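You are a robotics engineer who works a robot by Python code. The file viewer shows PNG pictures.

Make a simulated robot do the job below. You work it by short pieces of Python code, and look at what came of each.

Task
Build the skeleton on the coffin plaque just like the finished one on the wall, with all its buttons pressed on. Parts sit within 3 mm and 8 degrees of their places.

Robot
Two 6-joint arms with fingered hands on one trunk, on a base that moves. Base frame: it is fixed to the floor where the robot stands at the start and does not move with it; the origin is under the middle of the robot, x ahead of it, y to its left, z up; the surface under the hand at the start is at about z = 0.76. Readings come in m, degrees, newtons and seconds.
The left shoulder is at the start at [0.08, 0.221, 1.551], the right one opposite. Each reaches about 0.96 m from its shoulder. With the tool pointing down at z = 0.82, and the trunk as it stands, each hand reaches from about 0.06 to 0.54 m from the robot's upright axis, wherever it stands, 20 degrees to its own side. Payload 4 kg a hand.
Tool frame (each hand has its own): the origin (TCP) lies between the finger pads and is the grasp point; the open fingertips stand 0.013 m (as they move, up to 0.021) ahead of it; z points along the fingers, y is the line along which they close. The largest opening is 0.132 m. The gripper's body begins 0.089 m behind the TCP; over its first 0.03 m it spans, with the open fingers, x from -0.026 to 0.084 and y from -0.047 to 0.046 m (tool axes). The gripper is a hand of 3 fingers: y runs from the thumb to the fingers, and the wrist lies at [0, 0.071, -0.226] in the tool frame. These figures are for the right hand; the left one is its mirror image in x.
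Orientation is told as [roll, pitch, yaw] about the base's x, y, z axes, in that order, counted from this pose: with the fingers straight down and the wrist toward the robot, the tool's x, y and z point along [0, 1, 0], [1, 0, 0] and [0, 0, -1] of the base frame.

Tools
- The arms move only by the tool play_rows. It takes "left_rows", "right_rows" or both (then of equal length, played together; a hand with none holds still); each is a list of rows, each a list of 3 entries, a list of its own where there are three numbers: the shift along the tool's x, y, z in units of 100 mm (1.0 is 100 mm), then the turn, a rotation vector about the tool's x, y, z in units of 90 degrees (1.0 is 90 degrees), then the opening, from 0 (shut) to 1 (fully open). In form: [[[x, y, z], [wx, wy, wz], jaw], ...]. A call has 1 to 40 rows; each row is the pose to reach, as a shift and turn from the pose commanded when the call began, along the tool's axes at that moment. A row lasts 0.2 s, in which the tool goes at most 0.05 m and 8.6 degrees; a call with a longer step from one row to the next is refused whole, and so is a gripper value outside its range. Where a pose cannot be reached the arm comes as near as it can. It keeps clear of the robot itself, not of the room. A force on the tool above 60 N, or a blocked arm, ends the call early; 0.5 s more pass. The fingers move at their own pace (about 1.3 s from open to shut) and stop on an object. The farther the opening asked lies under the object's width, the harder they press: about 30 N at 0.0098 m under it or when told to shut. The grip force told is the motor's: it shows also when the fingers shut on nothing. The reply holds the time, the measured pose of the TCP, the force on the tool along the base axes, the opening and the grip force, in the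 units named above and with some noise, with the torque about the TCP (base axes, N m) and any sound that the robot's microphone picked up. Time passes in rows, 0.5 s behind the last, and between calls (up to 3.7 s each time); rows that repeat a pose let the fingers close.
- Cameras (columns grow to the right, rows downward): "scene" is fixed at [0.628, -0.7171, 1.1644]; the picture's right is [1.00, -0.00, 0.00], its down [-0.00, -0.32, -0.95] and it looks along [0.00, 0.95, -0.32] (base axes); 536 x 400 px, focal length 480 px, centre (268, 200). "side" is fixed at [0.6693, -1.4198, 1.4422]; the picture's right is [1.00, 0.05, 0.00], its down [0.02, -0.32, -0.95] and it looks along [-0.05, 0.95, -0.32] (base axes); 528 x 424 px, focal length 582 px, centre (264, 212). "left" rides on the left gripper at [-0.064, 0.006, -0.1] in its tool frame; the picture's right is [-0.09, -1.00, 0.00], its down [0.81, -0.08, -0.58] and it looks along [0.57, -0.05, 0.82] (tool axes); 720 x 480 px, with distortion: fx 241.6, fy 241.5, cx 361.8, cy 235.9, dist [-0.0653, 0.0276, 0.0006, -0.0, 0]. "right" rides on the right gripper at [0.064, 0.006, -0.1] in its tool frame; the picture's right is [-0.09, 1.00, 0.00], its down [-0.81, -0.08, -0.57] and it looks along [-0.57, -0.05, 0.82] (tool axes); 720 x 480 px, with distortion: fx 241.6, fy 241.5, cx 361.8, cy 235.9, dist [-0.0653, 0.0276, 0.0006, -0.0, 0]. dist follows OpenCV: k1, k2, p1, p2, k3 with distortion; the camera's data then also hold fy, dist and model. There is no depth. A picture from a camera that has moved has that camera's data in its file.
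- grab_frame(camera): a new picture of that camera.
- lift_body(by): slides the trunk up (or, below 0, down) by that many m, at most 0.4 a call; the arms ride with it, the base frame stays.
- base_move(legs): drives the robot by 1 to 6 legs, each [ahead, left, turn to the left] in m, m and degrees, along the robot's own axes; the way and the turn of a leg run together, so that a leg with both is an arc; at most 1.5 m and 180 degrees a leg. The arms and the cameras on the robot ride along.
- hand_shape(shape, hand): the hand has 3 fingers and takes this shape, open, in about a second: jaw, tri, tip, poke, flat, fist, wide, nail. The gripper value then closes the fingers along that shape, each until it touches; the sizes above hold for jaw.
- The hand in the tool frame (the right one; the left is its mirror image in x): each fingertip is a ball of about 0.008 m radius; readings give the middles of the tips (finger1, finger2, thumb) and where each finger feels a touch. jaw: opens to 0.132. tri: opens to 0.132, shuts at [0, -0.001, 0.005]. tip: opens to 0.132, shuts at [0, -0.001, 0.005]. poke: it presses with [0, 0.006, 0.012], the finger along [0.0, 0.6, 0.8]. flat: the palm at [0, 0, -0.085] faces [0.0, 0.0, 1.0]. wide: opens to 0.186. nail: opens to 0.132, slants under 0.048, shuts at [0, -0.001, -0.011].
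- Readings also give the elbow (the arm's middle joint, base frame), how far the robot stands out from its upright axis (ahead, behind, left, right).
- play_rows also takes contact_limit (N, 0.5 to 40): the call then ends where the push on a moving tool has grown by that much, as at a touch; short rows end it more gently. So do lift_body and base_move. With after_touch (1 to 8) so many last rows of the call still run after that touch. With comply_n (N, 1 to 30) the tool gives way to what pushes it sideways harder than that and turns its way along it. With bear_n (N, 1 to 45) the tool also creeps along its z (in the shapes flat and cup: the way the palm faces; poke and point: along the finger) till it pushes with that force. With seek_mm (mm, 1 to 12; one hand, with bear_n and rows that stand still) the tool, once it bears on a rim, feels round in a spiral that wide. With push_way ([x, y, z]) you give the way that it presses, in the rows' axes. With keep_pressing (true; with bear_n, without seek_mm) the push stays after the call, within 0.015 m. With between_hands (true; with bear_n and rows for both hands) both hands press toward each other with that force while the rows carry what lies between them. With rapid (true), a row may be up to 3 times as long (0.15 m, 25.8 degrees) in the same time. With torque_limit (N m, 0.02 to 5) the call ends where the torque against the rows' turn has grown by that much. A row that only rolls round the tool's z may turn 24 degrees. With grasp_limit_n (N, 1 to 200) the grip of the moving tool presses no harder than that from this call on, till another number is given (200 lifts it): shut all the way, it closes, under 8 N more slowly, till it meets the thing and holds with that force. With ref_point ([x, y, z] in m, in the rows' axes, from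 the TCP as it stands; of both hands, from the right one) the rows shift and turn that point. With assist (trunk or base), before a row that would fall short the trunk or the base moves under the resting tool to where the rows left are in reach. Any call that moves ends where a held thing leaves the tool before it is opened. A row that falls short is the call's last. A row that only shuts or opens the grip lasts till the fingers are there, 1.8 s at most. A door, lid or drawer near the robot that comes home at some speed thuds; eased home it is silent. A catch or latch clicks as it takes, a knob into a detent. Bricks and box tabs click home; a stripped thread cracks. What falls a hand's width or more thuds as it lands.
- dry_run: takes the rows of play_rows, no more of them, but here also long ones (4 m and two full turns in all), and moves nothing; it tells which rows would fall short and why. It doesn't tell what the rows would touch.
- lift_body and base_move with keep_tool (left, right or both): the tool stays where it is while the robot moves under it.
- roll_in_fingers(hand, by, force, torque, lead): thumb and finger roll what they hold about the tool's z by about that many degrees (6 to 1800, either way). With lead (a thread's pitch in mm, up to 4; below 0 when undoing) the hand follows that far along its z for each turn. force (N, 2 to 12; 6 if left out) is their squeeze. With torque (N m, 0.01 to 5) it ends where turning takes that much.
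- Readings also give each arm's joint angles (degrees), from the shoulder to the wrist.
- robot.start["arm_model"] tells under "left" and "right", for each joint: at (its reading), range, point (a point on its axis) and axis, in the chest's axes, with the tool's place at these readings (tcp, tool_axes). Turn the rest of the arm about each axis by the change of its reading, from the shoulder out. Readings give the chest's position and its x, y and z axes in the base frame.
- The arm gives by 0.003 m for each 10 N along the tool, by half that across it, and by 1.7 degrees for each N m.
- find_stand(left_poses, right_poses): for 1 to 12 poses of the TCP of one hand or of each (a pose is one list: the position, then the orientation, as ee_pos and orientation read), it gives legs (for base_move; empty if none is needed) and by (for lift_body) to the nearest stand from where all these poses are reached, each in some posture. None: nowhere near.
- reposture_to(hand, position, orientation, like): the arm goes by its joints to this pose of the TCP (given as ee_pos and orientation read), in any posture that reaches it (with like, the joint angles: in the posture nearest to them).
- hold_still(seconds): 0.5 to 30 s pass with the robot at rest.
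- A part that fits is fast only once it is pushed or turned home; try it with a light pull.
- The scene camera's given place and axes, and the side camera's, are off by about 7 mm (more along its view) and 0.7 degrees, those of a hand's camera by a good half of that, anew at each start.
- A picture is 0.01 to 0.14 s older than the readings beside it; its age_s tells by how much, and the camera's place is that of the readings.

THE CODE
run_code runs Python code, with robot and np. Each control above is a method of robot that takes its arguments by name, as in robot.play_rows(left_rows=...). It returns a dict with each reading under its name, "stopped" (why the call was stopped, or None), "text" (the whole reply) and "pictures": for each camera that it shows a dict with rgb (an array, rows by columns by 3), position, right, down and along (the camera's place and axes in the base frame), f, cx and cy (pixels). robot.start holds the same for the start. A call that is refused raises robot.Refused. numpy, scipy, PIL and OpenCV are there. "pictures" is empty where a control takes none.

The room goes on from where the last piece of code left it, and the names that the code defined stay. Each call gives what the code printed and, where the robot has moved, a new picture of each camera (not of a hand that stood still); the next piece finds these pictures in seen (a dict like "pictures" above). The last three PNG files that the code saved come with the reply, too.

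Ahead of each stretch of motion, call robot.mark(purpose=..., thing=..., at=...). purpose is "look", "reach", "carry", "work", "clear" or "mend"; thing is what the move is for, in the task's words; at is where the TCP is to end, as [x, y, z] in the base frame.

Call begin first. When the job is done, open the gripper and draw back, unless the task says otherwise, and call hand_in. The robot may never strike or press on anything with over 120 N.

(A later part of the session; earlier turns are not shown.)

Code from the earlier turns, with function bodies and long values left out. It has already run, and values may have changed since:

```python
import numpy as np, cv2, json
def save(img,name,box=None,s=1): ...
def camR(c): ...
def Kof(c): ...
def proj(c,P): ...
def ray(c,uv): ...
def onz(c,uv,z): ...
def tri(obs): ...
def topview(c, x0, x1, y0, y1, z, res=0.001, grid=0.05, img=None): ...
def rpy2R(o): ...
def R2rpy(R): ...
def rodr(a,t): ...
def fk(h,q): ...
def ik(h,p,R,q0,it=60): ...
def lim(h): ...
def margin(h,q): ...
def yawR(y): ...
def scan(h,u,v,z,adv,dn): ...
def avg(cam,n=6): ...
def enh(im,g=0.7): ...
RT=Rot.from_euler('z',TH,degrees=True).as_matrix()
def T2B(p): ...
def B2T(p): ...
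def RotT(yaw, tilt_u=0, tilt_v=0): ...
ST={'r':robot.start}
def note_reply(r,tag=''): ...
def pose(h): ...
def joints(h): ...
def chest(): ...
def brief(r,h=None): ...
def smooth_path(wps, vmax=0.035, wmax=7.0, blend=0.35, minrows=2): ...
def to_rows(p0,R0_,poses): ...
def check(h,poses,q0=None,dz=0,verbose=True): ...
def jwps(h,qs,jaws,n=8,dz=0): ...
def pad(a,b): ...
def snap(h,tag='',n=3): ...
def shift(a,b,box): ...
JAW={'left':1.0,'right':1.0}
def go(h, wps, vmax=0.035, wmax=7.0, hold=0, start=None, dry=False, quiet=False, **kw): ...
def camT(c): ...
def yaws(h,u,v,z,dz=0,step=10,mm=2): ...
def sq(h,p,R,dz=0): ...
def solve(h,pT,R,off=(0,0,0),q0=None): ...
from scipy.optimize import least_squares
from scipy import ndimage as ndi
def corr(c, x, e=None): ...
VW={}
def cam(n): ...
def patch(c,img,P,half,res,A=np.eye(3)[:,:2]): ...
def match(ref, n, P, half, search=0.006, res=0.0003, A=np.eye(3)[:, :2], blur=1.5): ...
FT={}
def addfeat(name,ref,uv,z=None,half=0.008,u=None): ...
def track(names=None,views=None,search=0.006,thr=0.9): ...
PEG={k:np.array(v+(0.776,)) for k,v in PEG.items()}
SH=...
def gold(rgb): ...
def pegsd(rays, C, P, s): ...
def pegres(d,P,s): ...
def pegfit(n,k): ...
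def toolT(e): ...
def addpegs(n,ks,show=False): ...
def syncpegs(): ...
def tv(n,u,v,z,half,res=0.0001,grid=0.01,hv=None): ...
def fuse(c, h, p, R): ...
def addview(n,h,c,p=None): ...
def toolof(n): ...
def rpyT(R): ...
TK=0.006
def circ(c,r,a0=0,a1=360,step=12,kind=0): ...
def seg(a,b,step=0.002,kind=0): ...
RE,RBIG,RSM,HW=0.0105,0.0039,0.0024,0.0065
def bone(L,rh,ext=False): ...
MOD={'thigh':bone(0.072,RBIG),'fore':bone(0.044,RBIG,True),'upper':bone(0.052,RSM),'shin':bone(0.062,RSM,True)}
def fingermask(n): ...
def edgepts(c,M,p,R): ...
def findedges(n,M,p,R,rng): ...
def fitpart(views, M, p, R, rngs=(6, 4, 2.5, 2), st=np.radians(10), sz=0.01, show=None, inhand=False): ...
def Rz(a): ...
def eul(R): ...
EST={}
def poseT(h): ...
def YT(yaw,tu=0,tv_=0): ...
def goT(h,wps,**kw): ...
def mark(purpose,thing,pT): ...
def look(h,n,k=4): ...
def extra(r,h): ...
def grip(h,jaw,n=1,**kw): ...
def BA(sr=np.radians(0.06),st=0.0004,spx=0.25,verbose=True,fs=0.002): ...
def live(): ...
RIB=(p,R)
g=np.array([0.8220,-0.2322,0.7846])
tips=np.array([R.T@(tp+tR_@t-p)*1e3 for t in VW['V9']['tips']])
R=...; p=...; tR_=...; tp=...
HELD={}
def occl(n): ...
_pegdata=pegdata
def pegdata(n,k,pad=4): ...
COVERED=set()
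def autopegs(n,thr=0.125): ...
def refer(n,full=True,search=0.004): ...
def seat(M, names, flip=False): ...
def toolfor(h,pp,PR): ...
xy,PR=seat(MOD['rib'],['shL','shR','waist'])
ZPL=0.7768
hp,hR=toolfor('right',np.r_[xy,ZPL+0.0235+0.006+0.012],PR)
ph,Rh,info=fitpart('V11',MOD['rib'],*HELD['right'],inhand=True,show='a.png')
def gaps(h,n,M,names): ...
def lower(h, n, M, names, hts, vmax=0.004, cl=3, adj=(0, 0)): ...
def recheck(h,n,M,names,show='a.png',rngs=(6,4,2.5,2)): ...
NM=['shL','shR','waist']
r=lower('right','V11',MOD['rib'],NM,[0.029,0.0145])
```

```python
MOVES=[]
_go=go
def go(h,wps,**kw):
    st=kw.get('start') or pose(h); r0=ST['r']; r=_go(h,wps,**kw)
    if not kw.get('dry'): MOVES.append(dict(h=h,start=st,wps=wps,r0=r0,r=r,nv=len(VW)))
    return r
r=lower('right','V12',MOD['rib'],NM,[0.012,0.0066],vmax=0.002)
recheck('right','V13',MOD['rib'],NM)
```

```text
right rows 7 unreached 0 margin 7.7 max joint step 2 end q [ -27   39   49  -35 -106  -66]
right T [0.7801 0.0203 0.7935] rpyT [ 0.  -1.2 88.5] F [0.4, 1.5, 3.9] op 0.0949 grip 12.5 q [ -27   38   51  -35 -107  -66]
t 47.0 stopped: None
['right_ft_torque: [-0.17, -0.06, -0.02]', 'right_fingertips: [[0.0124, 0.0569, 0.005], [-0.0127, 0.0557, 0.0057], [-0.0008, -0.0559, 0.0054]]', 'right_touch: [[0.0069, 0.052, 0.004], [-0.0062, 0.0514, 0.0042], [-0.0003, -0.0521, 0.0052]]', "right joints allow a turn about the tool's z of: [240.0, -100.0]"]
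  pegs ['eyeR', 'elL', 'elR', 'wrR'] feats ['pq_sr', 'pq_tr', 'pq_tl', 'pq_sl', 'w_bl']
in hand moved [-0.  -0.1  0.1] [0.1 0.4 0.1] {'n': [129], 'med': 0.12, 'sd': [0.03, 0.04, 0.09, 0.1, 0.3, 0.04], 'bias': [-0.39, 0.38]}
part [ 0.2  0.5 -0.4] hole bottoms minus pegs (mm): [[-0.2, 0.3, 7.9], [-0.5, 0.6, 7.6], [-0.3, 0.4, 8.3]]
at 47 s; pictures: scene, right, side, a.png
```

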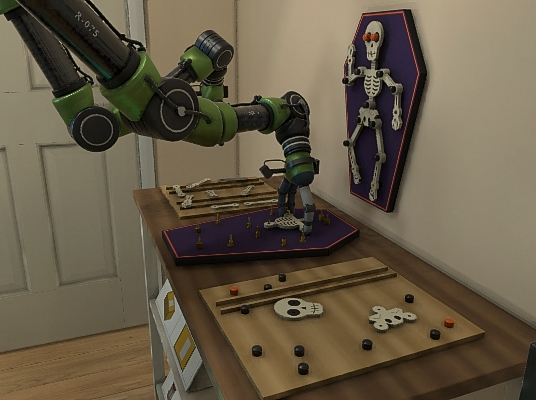

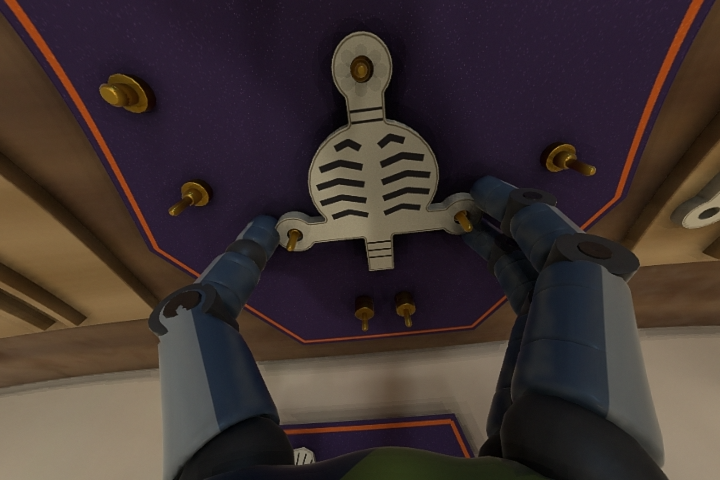

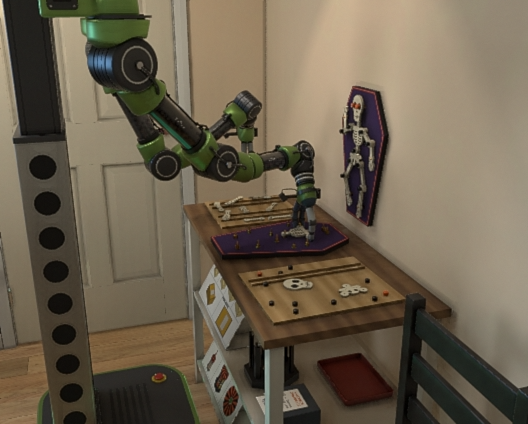

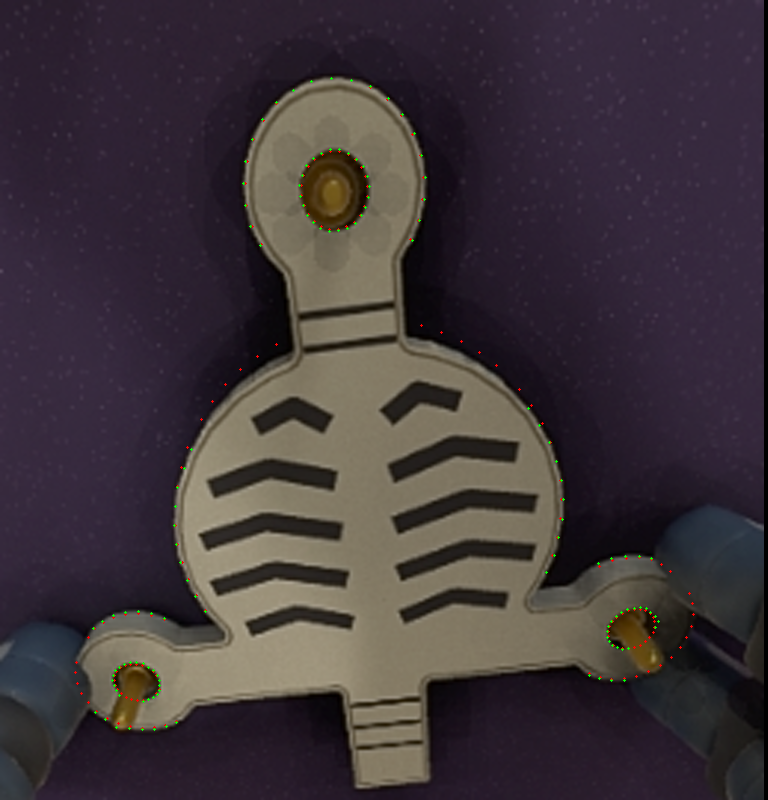

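```python
def release(h,jaw,up=0.035,lift0=0.0007,n=3):
    p0,R0_=EST[h]; z=R0_.T@np.array([0,0,1.])
    rows=[[(z*lift0*10).tolist(),[0,0,0],jaw]]*n
    k=max(3,int(np.ceil(up/0.012))); hs=lift0+(up-lift0)*(np.linspace(0,1,k+1)[1:])**1.5
    rows+=[[(z*a*10).tolist(),[0,0,0],jaw] for a in hs]+[[(z*up*10).tolist(),[0,0,0],jaw]]
    r=note_reply(robot.play_rows(**{h+'_rows':rows})); JAW[h]=jaw; EST[h]=poseT(h); brief(r,h); extra(r,h); return r
EST['right']=toolof('V13')
mark('clear','ribcage',EST['right'][0]+[0,0,0.04])
r=release('right',0.84,0.04)
COVERED|={'shL','shR','waist'}
look('right','V14'); refer('V14')
xy,PR=seat(MOD['rib'],NM)
p,R,info=fitpart('V14',MOD['rib'],np.r_[xy,ZPL+0.011],PR,show='a.png'); print(np.round(p,4),eul(R),info,xy)
```

```text
right T [0.7776 0.0204 0.8316] rpyT [ 0.1 -1.4 88.4] F [-0.7, 0.2, 0.2] op 0.1111 grip 0.0 q [ -27   37   59  -36 -113  -71]
t 49.7 stopped: None
['right_ft_torque: [0.03, -0.02, 0.02]', 'right_fingertips: [[0.0117, 0.0635, 0.0049], [-0.0128, 0.0634, 0.0051], [0.0, -0.0654, 0.0038]]', "right joints allow a turn about the tool's z of: [0.0, -100.0]"]
cost 79.5 of 274
right rot [-0.42 -0.01  0.11] +- [0.08 0.06 0.05] mm [-4.1 -1.2  0.3] +- [0.4 0.5 0.5] f -0.0006
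left rot [ 0.34 -0.01  0.32] +- [0.13 0.08 0.07] mm [-2.5  1.8 -4.1] +- [0.6 0.9 1. ] f 0.0000
  V14 13 rms 0.11 worst eyeR 0.3 e [ 0.01 -0.02  0.04] [-0.1  0.4  0.2]
  pegs ['eyeL', 'eyeR', 'elL', 'elR', 'wrR'] feats ['pq_sr', 'pq_tr', 'pq_tl', 'pq_sl', 'w_br', 'w_bl', 'w_f1', 'w_f2']
[0.7801 0.0234 0.7892] [ 0.  -0.4 -0.1] {'n': [151], 'med': 0.1, 'sd': [0.04, 0.04, 0.12, 0.13, 0.47, 0.04], 'bias': [-0.3, 0.29]} [0.7801365  0.02327347]
at 50 s; pictures: scene, right, side, a.png
```

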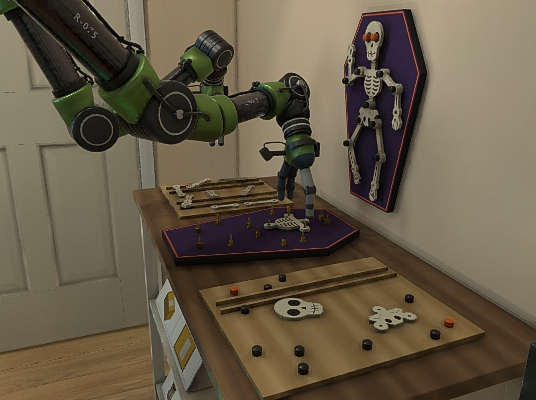

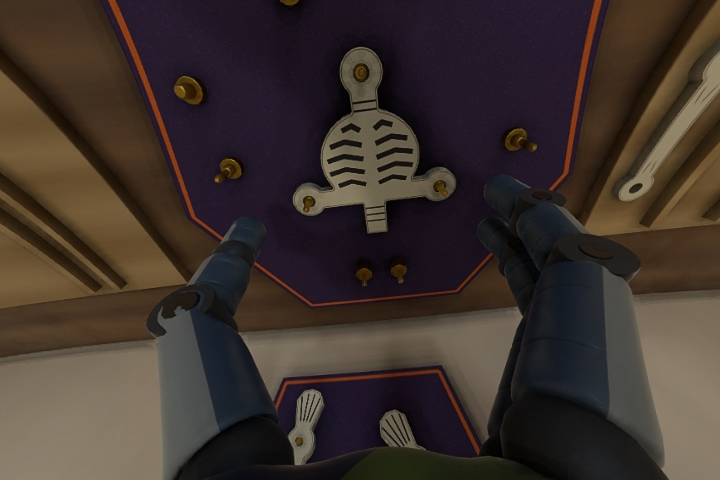

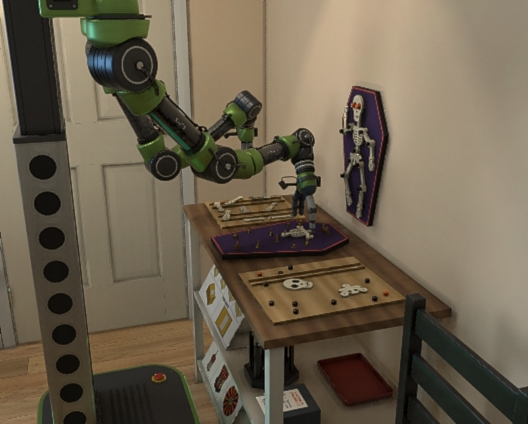

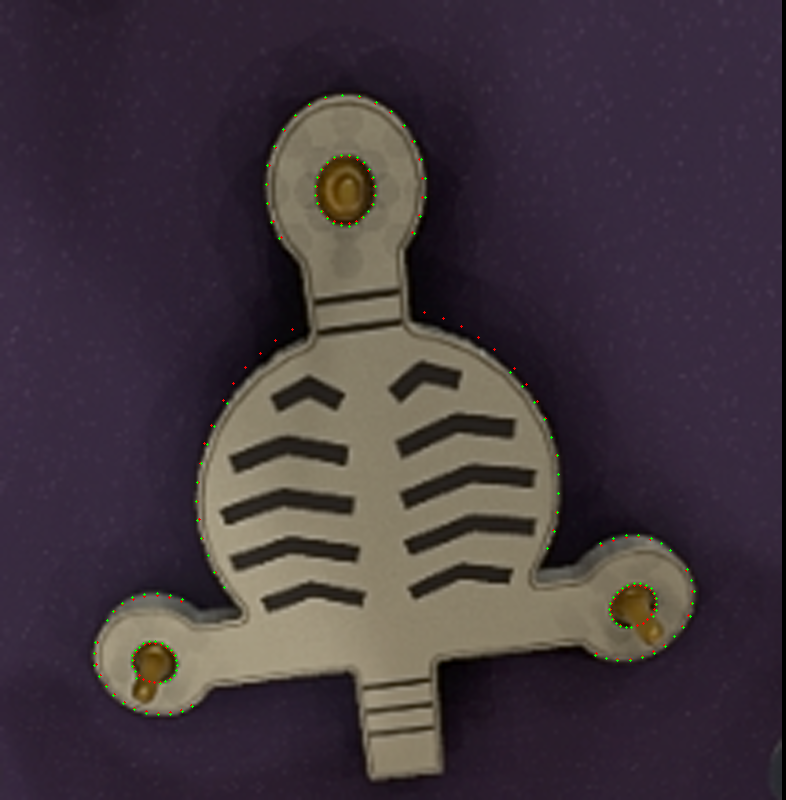

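```python
RIBP=(p,R)
ZPL=float(np.mean([FT[k]['P'][2] for k in ('pq_sr','pq_tr','pq_tl','pq_sl')])); print('plaque',ZPL)
for kind,ks,init,free in (('joint',['elL','elR'],[6.5,6,3.3,12,2,24],[0,1,2,3,4,5]),('wrist',['wrR'],[6.5,6,3.4,12.5,1,10],[0,1,2,3]),('eye',['eyeL','eyeR'],[6,12,1,12,2,24],[0,1,4,5])):
    SH[kind]=np.array(init,float)*1e-3
    for k in ks: PEG[k][2]=ZPL
    ds=[pegdata(n,k) for k in ks for n in FT[k]['obs'] if VW[n]['h']=='right']; ds=[d for d in ds if d]
    def rf(x):
        s=SH[kind].copy(); s[free]=x[:len(free)]*1e-3
        if kind=='eye': s[3]=s[1]
        xy=x[len(free)+1:].reshape(-1,2)*1e-3
        return np.concatenate([pegres(d,np.r_[PEG[d['k']][:2]+xy[ks.index(d['k'])],ZPL+x[len(free)]*1e-3],s) for d in ds])
    f=least_squares(rf,np.r_[SH[kind][free]*1e3,0,np.zeros(2*len(ks))],loss='soft_l1',f_scale=0.1); print(kind,len(ds),np.round(f.x,2),np.sqrt(np.mean(f.fun**2)))
    SH[kind][free]=f.x[:len(free)]*1e-3
    for i in (1,3,5):
        if i in free: SH[kind][i]+=f.x[len(free)]*1e-3
    if kind=='eye': SH[kind][3]=SH[kind][1]
print(SH)
save(enh(VW['V13']['c']['rgb'],0.7),'a.png',(80,50,260,240),6)
save(tv('R0',0.638,-0.288,0.7747,0.05),'b.png')
save(tv('V2',0.755,-0.362,0.7747,0.05),'c.png')
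```

```text
plaque 0.7779045460498297
joint 12 [ 6.55  3.54  3.21  8.71  1.79 22.48  1.32  0.07  0.21 -0.09  0.09] 0.08347606780863137
wrist 6 [ 6.47  3.72  3.32 11.33  1.11 -0.03  0.04] 0.08634197963173208
eye 11 [ 6.180e+00  1.078e+01  2.140e+00  2.262e+01  9.100e-01 -7.000e-02
 -2.000e-02 -1.800e-01  0.000e+00] 0.09231027841898863
{'joint': array([0.00655138, 0.0048608 , 0.00320621, 0.01003604, 0.00179295,
       0.02380186]), 'wrist': array([0.00647487, 0.00483621, 0.00331662, 0.01244365, 0.001     ,
       0.01      ]), 'eye': array([0.00617911, 0.01168935, 0.001     , 0.01168935, 0.00213996,
       0.02353428]), 'ankle': array([0.00583899, 0.01245724, 0.001     , 0.01245724, 0.00236441,
       0.02204417])}
at 50 s; pictures: a.png, b.png, c.png
```

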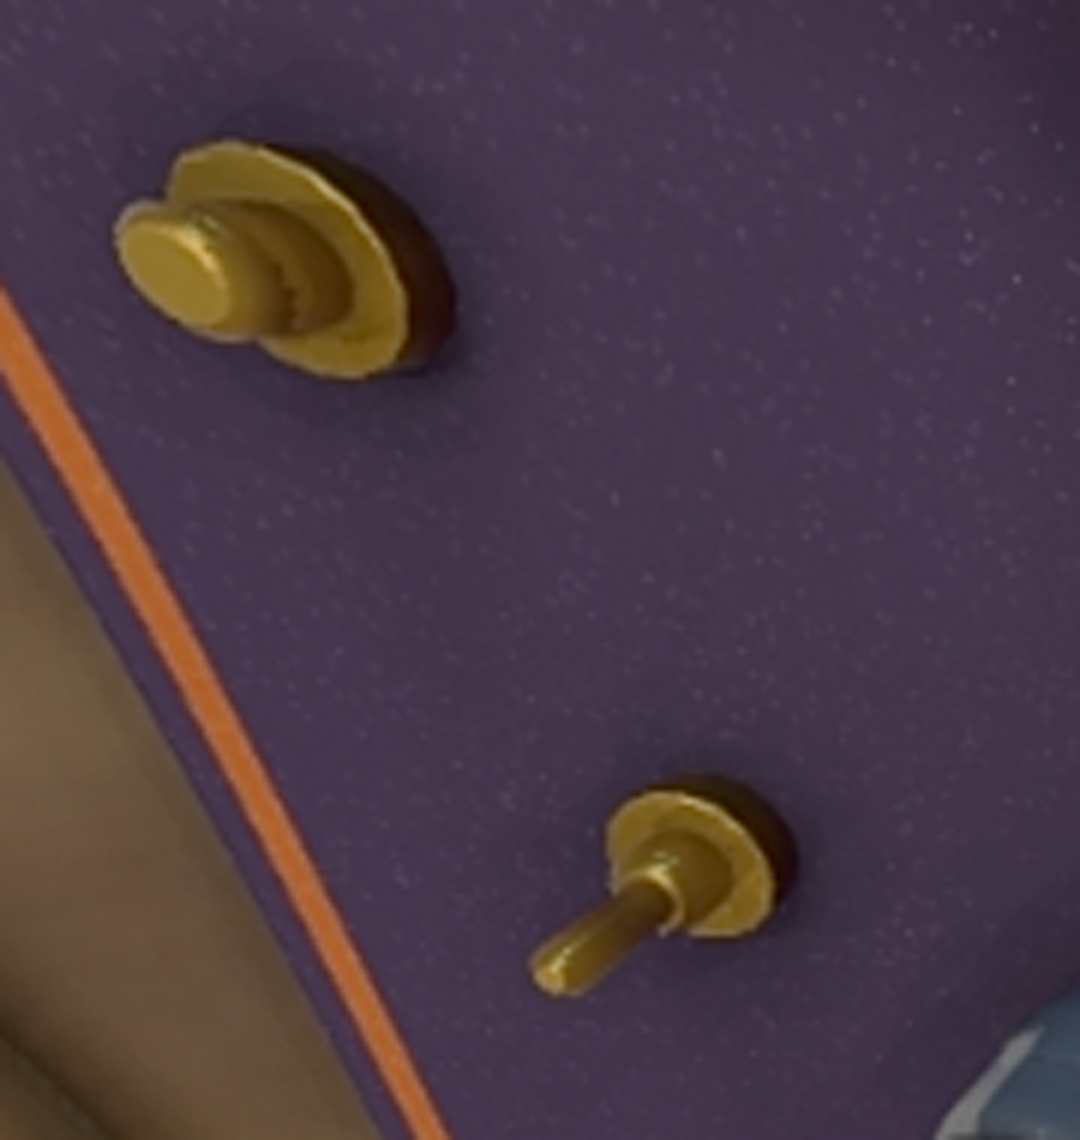

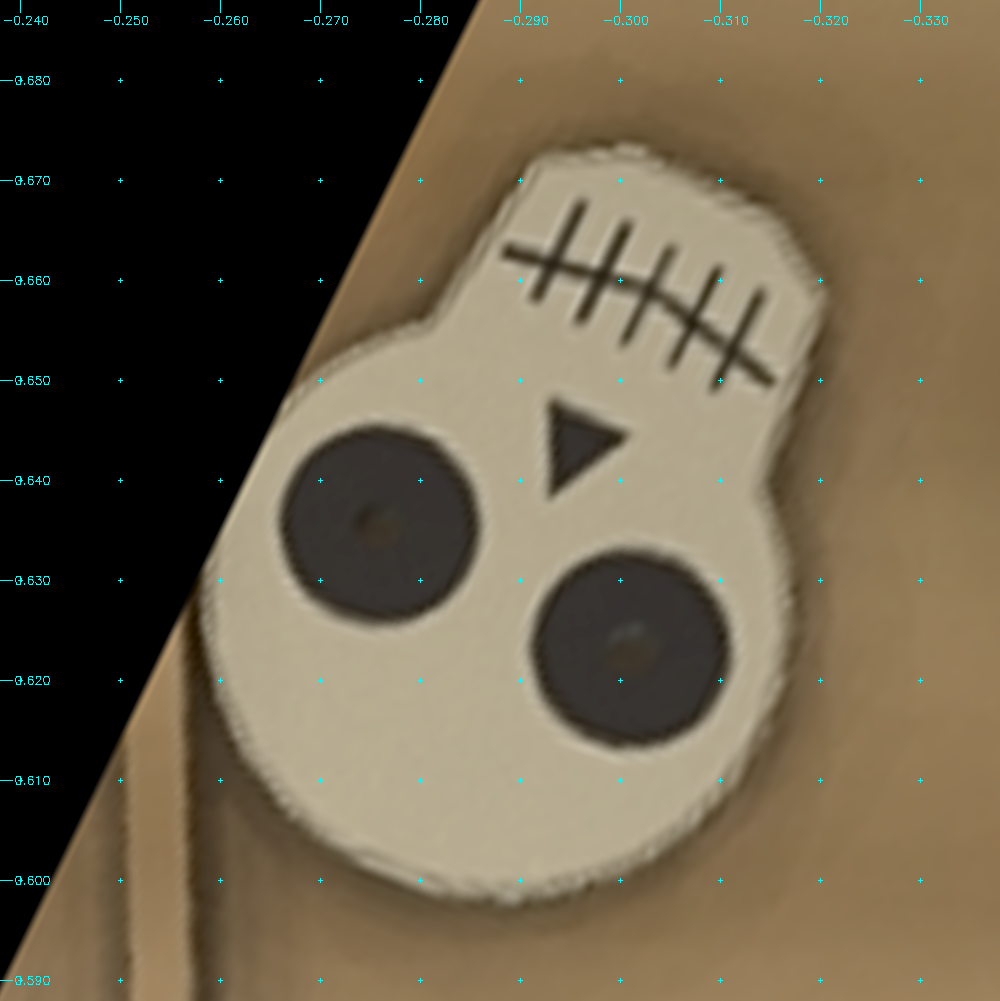

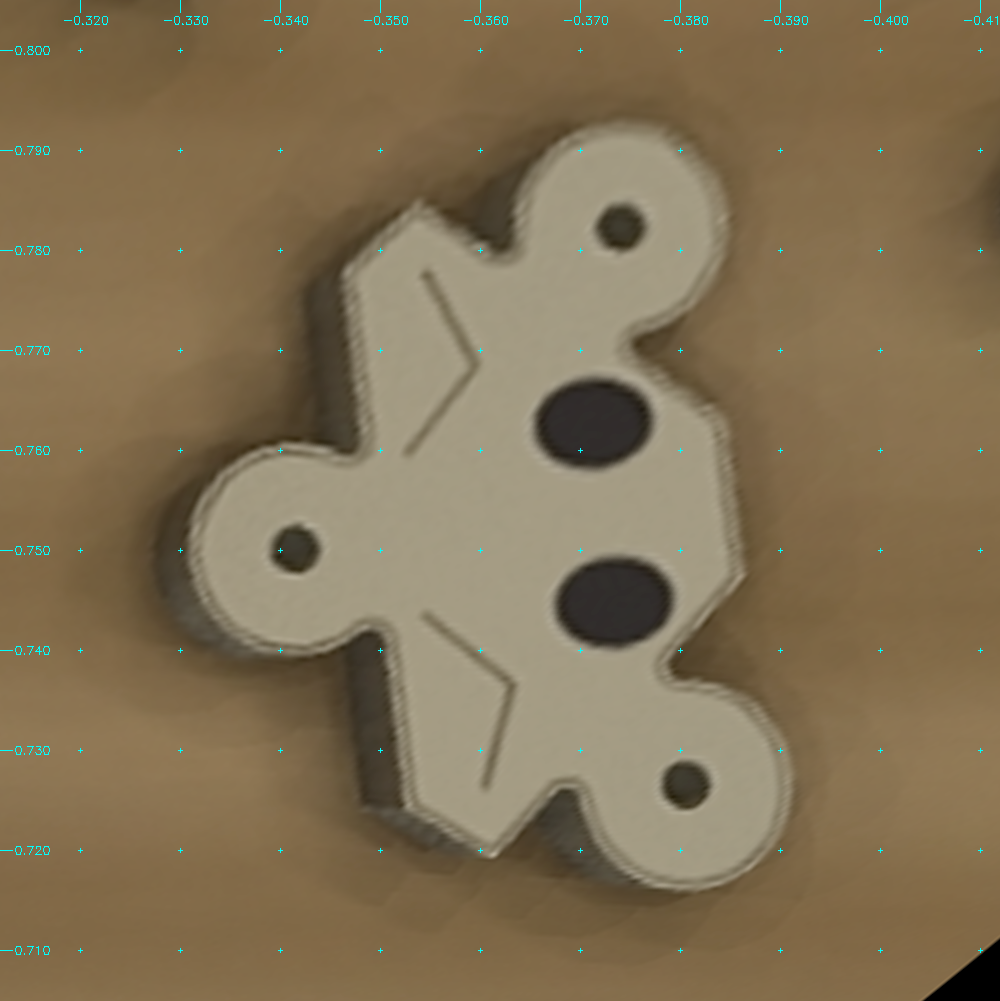

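```python
def pegsd(rays,C,P,s):
    out=None
    for k,(r_,z0,z1) in enumerate(((s[0],0.0012,s[1]),(s[2],s[1],s[3]),(s[4],s[3],s[5]-s[4]))):
        b=rays[:,:2]/rays[:,2:3]; a=C[:2]+b*(P[2]-C[2])-P[:2]
        z=np.clip(-(a*b).sum(1)/((b*b).sum(1)+1e-9),z0,max(z0,z1)); d=a+b*z[:,None]; n=np.linalg.norm(d,axis=1)+1e-9
        sc=1/np.sqrt(1+((d*b).sum(1)/n)**2); d=(n-r_)*sc
        out=d if out is None else np.minimum(out,d)
    T=P+[0,0,s[5]-s[4]]-C; d=np.linalg.norm(np.cross(rays,T),axis=1)-s[4]
    return np.minimum(out,d)/np.linalg.norm(P-C)
SH['ankle']=np.array([0.0062,0.0117,0.001,0.0117,0.0021,0.0205])
for k in PEG: PEG[k][2]=ZPL
for k in PEG:
    for n in list(FT[k]['obs']):
        f=pegfit(n,k)
        if f is not None: FT[k]['obs'][n]=f[0]
    if len(FT[k]['obs'])<2: FT[k]['P']=PEG[k]+[0,0,0.008]
BA(verbose=[]); print({k:np.round(v,4).tolist() for k,v in PEG.items()})
RSM=0.0025
MOD['upper']=bone(0.052,RSM); MOD['shin']=bone(0.062,RSM,True)
MOD['rib']['E']=np.vstack([MOD['rib']['E'][:-32],circ((-0.022,0),0.029,70,105,6),circ((-0.022,0),0.029,255,290,6)])
MOD['skull']=dict(holes=np.array([[0,0.014,0],[0,-0.014,0]]),E=np.vstack([circ((0,0.014),0.01,kind=1,step=10),circ((0,-0.014),0.01,kind=1,step=10),circ((0.002,0),0.0295,-125,125,6)]))
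MOD['pelvis']=dict(holes=np.array([[0.036,0,0],[0,0.028,0],[0,-0.028,0]]),E=np.vstack([circ((0.036,0),RSM,kind=1,step=15),circ((0,0.028),RSM,kind=1,step=15),circ((0,-0.028),RSM,kind=1,step=15),
  circ((0.036,0),RE,-110,110),circ((0,0.028),RE,15,240),circ((0,-0.028),RE,120,345)]))
def init2(a,b):
    a=np.array(a);b=np.array(b);x=(b-a)/np.linalg.norm(b-a);y=np.cross([0,0,1.],x);y/=np.linalg.norm(y);return (a+b)/2,np.c_[x,y,np.cross(x,y)]
PART={'thighA':('thigh',*init2((0.735,0.2215,0.775),(0.807,0.218,0.775))),'thighB':('thigh',*init2((0.735,0.4597,0.777),(0.796,0.421,0.787))),
'foreA':('fore',*init2((0.666,0.289,0.783),(0.668,0.333,0.778))),'foreB':('fore',*init2((0.605,0.3096,0.783),(0.5897,0.2685,0.783))),
'upA':('upper',*init2((0.6485,0.2238,0.775),(0.7005,0.222,0.775))),'upB':('upper',*init2((0.591,0.3487,0.7765),(0.5886,0.3998,0.786))),
'shinA':('shin',*init2((0.7945,0.361,0.776),(0.763,0.3078,0.781))),'shinB':('shin',*init2((0.690,0.4512,0.783),(0.6445,0.410,0.783))),
'skull':('skull',np.array([0.6295,-0.2885,0.775]),Rz(153.5)),'pelvis':('pelvis',np.array([0.7545,-0.3773,0.775]),Rz(96.7))}
for k,(m,p,R) in list(PART.items()):
    vs=['R0','R1'] if k=='skull' else ['V2','R0','V3','V6'] if k=='pelvis' else ['L4','L5','L1']+(['L0'] if k in('thighB','shinB') else [])+(['V11','V14'] if k=='thighA' else [])
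    if k in('thighA','upA'): vs.remove('L5')
    p,R,info=fitpart(vs,MOD[m],p,R,rngs=(4,3,2,2),st=np.radians(20),show={'thighB':'a.png','shinA':'b.png','skull':'c.png'}.get(k)); PART[k]=(m,p,R)
    print(k,np.round(p,4),eul(R),info,np.round((p+MOD[m]['holes']@R.T)[:,2],4))
```

```text
{'eyeL': [0.8504, 0.037, 0.7777], 'eyeR': [0.8504, 0.009, 0.7776], 'shL': [0.7803, 0.0654, 0.778], 'shR': [0.78, -0.0189, 0.7779], 'elL': [0.7584, 0.1126, 0.7782], 'wrL': [0.8022, 0.1163, 0.7781], 'elR': [0.7539, -0.0639, 0.7778], 'wrR': [0.71, -0.0676, 0.7778], 'waist': [0.7141, 0.0236, 0.7781], 'hipL': [0.6782, 0.0518, 0.7781], 'hipR': [0.6778, -0.0038, 0.7781], 'knL': [0.6192, 0.0937, 0.7784], 'knR': [0.6102, -0.029, 0.7776], 'anL': [0.565, 0.06, 0.7779], 'anR': [0.5488, -0.0202, 0.7784]}
thighA [0.771  0.2172 0.7752] [ 3.4 -0.1 -2.5] {'n': [106, 138, 49, 57], 'med': 0.1, 'sd': [0.06, 0.06, 0.07, 0.44, 0.09, 0.1], 'bias': [0.25, -0.18]} [0.7752 0.7753]
thighB [0.764  0.4387 0.7831] [ -7.8  -7.6 -35. ] {'n': [136, 136, 138, 131], 'med': 0.06, 'sd': [0.11, 0.05, 0.17, 0.9, 0.2, 0.12], 'bias': [0.37, -0.18]} [0.7783 0.7879]
foreA [0.6678 0.3111 0.7821] [-5.2  6.  86.3] {'n': [101, 101, 101], 'med': 0.08, 'sd': [0.08, 0.07, 0.33, 1.28, 0.75, 0.17], 'bias': [0.44, -0.22]} [0.7844 0.7798]
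foreB [0.598  0.2886 0.7836] [   1.7   -0.5 -110.8] {'n': [101, 101, 101], 'med': 0.12, 'sd': [0.04, 0.09, 0.3, 1.1, 0.39, 0.09], 'bias': [0.3, -0.25]} [0.7834 0.7838]
upA [0.6752 0.2211 0.7741] [-2.5 -1.6 -2.6] {'n': [95, 118], 'med': 0.1, 'sd': [0.17, 0.27, 0.54, 2.1, 0.64, 0.32], 'bias': [0.35, -0.44]} [0.7733 0.7748]
upB [0.5898 0.3741 0.7824] [ 0.4 -9.7 93.2] {'n': [118, 101, 118], 'med': 0.1, 'sd': [0.04, 0.04, 0.24, 0.88, 0.43, 0.08], 'bias': [0.49, -0.18]} [0.7781 0.7868]
shinA [0.7794 0.334  0.7788] [   5.1   -4.5 -121.1] {'n': [110, 102, 119], 'med': 0.09, 'sd': [0.28, 0.09, 0.41, 1.55, 0.39, 0.25], 'bias': [0.29, -0.32]} [0.7764 0.7813]
shinB [0.6675 0.4304 0.7845] [  -1.7    0.  -138.4] {'n': [119, 119, 119, 119], 'med': 0.13, 'sd': [0.06, 0.04, 0.19, 0.99, 0.22, 0.07], 'bias': [0.49, -0.25]} [0.7845 0.7845]
skull [ 0.6294 -0.2885  0.7748] [  0.2   0.8 153.8] {'n': [105, 101], 'med': 0.07, 'sd': [0.04, 0.04, 0.11, 0.37, 0.77, 0.19], 'bias': [0.01, -0.33]} [0.7748 0.7747]
pelvis [ 0.7544 -0.3773  0.7748] [-0.1  0.2 96.8] {'n': [110, 113, 72, 72], 'med': 0.11, 'sd': [0.03, 0.05, 0.06, 0.07, 0.07, 0.04], 'bias': [0.21, 0.38]} [0.7747 0.7747 0.7748]
at 50 s; pictures: a.png, b.png, c.png
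```

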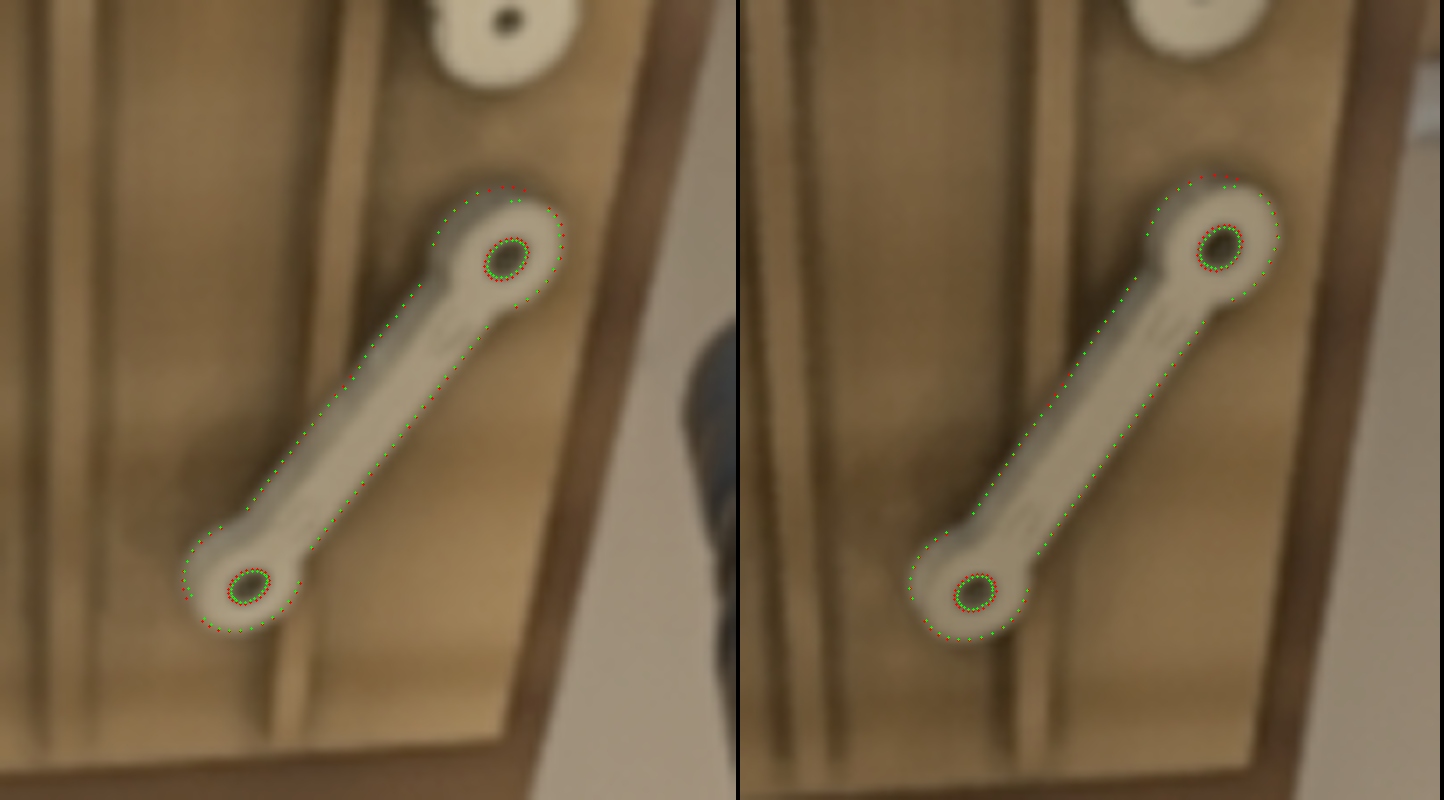

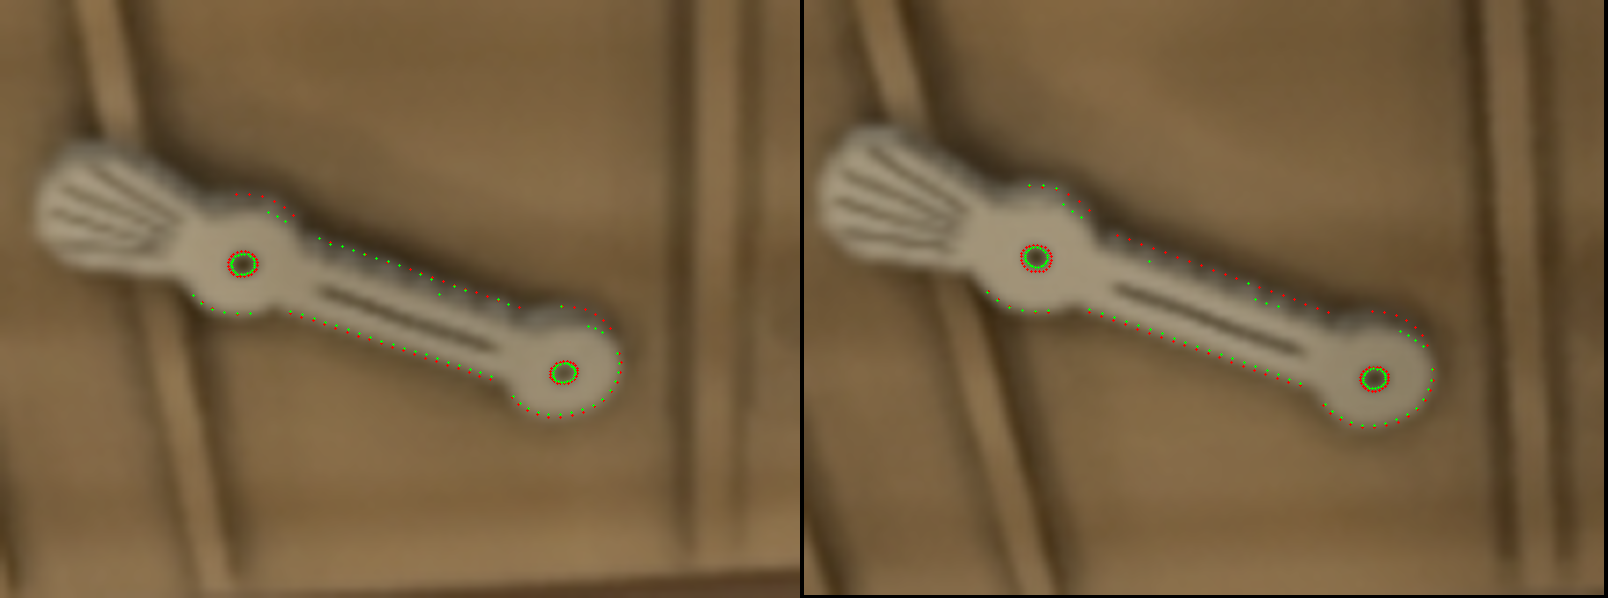

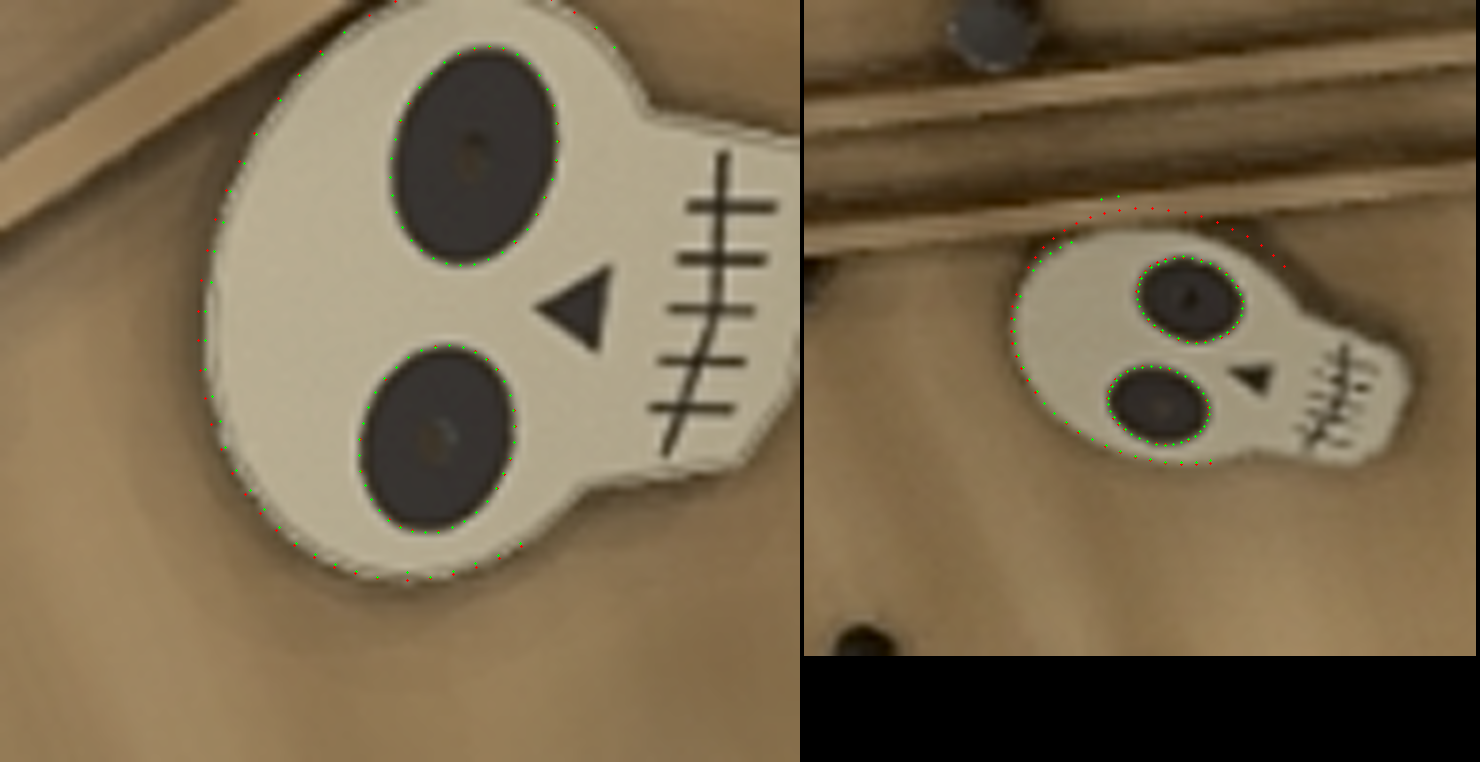

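```python
def profile(n,u,v0,v1,z,du=0.004):
    c=cam(n); vs=np.arange(v0,v1,0.0002); U,V=np.meshgrid(np.linspace(u-du,u+du,9),vs,indexing='ij')
    uv=proj(c,np.stack([U,V,np.full_like(U,z)],-1)); return vs,ndi.map_coordinates(VW[n]['gray'],[uv[...,1],uv[...,0]],order=1).mean(0)
def railpos(n,u,v,z):
    vs,I=profile(n,u,v-0.008,v+0.008,z); g=ndi.gaussian_filter1d(I,2,order=1); k=len(vs)//2
    return round(vs[:k][g[:k].argmax()],4),round(vs[k:][g[k:].argmin()],4)
for v,us in ((0.250,(0.64,0.72,0.82)),(0.293,(0.635,0.71,0.82)),(0.387,(0.68,0.75,0.82)),(0.431,(0.6,0.72,0.83))):
    print(v,[(u,railpos('L4',u,v,0.777),railpos('L5',u,v,0.777)) for u in us])
for v,us in ((-0.226,(0.66,0.71)),(-0.252,(0.68,0.71))): print(v,[(u,railpos('R1',u,v,0.7765),railpos('V2',u,v,0.7765)) for u in us])
save(tv('L4',0.705,0.34,0.777,0.16,0.0003,0.02,0.15),'a.png')
```

```text
0.25 [(0.64, (np.float64(0.2442), np.float64(0.2502)), (np.float64(0.244), np.float64(0.25))), (0.72, (np.float64(0.244), np.float64(0.25)), (np.float64(0.2438), np.float64(0.25))), (0.82, (np.float64(0.244), np.float64(0.25)), (np.float64(0.244), np.float64(0.25)))]
0.293 [(0.635, (np.float64(0.2882), np.float64(0.2942)), (np.float64(0.2882), np.float64(0.2942))), (0.71, (np.float64(0.288), np.float64(0.294)), (np.float64(0.288), np.float64(0.2942))), (0.82, (np.float64(0.2878), np.float64(0.294)), (np.float64(0.2876), np.float64(0.2942)))]
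0.387 [(0.68, (np.float64(0.384), np.float64(0.3904)), (np.float64(0.3842), np.float64(0.3904))), (0.75, (np.float64(0.3838), np.float64(0.3906)), (np.float64(0.3838), np.float64(0.3902))), (0.82, (np.float64(0.3838), np.float64(0.3906)), (np.float64(0.3844), np.float64(0.39)))]
0.431 [(0.6, (np.float64(0.4288), np.float64(0.4344)), (np.float64(0.4288), np.float64(0.4344))), (0.72, (np.float64(0.4284), np.float64(0.4344)), (np.float64(0.4284), np.float64(0.4348))), (0.83, (np.float64(0.4286), np.float64(0.4346)), (np.float64(0.4288), np.float64(0.4344)))]
-0.226 [(0.66, (np.float64(-0.2296), np.float64(-0.2234)), (np.float64(-0.234), np.float64(-0.226))), (0.71, (np.float64(-0.228), np.float64(-0.2222)), (np.float64(-0.228), np.float64(-0.222)))]
-0.252 [(0.68, (np.float64(-0.2548), np.float64(-0.249)), (np.float64(-0.26), np.float64(-0.252))), (0.71, (np.float64(-0.2538), np.float64(-0.2482)), (np.float64(-0.2538), np.float64(-0.248)))]
at 50 s; pictures: a.png
```

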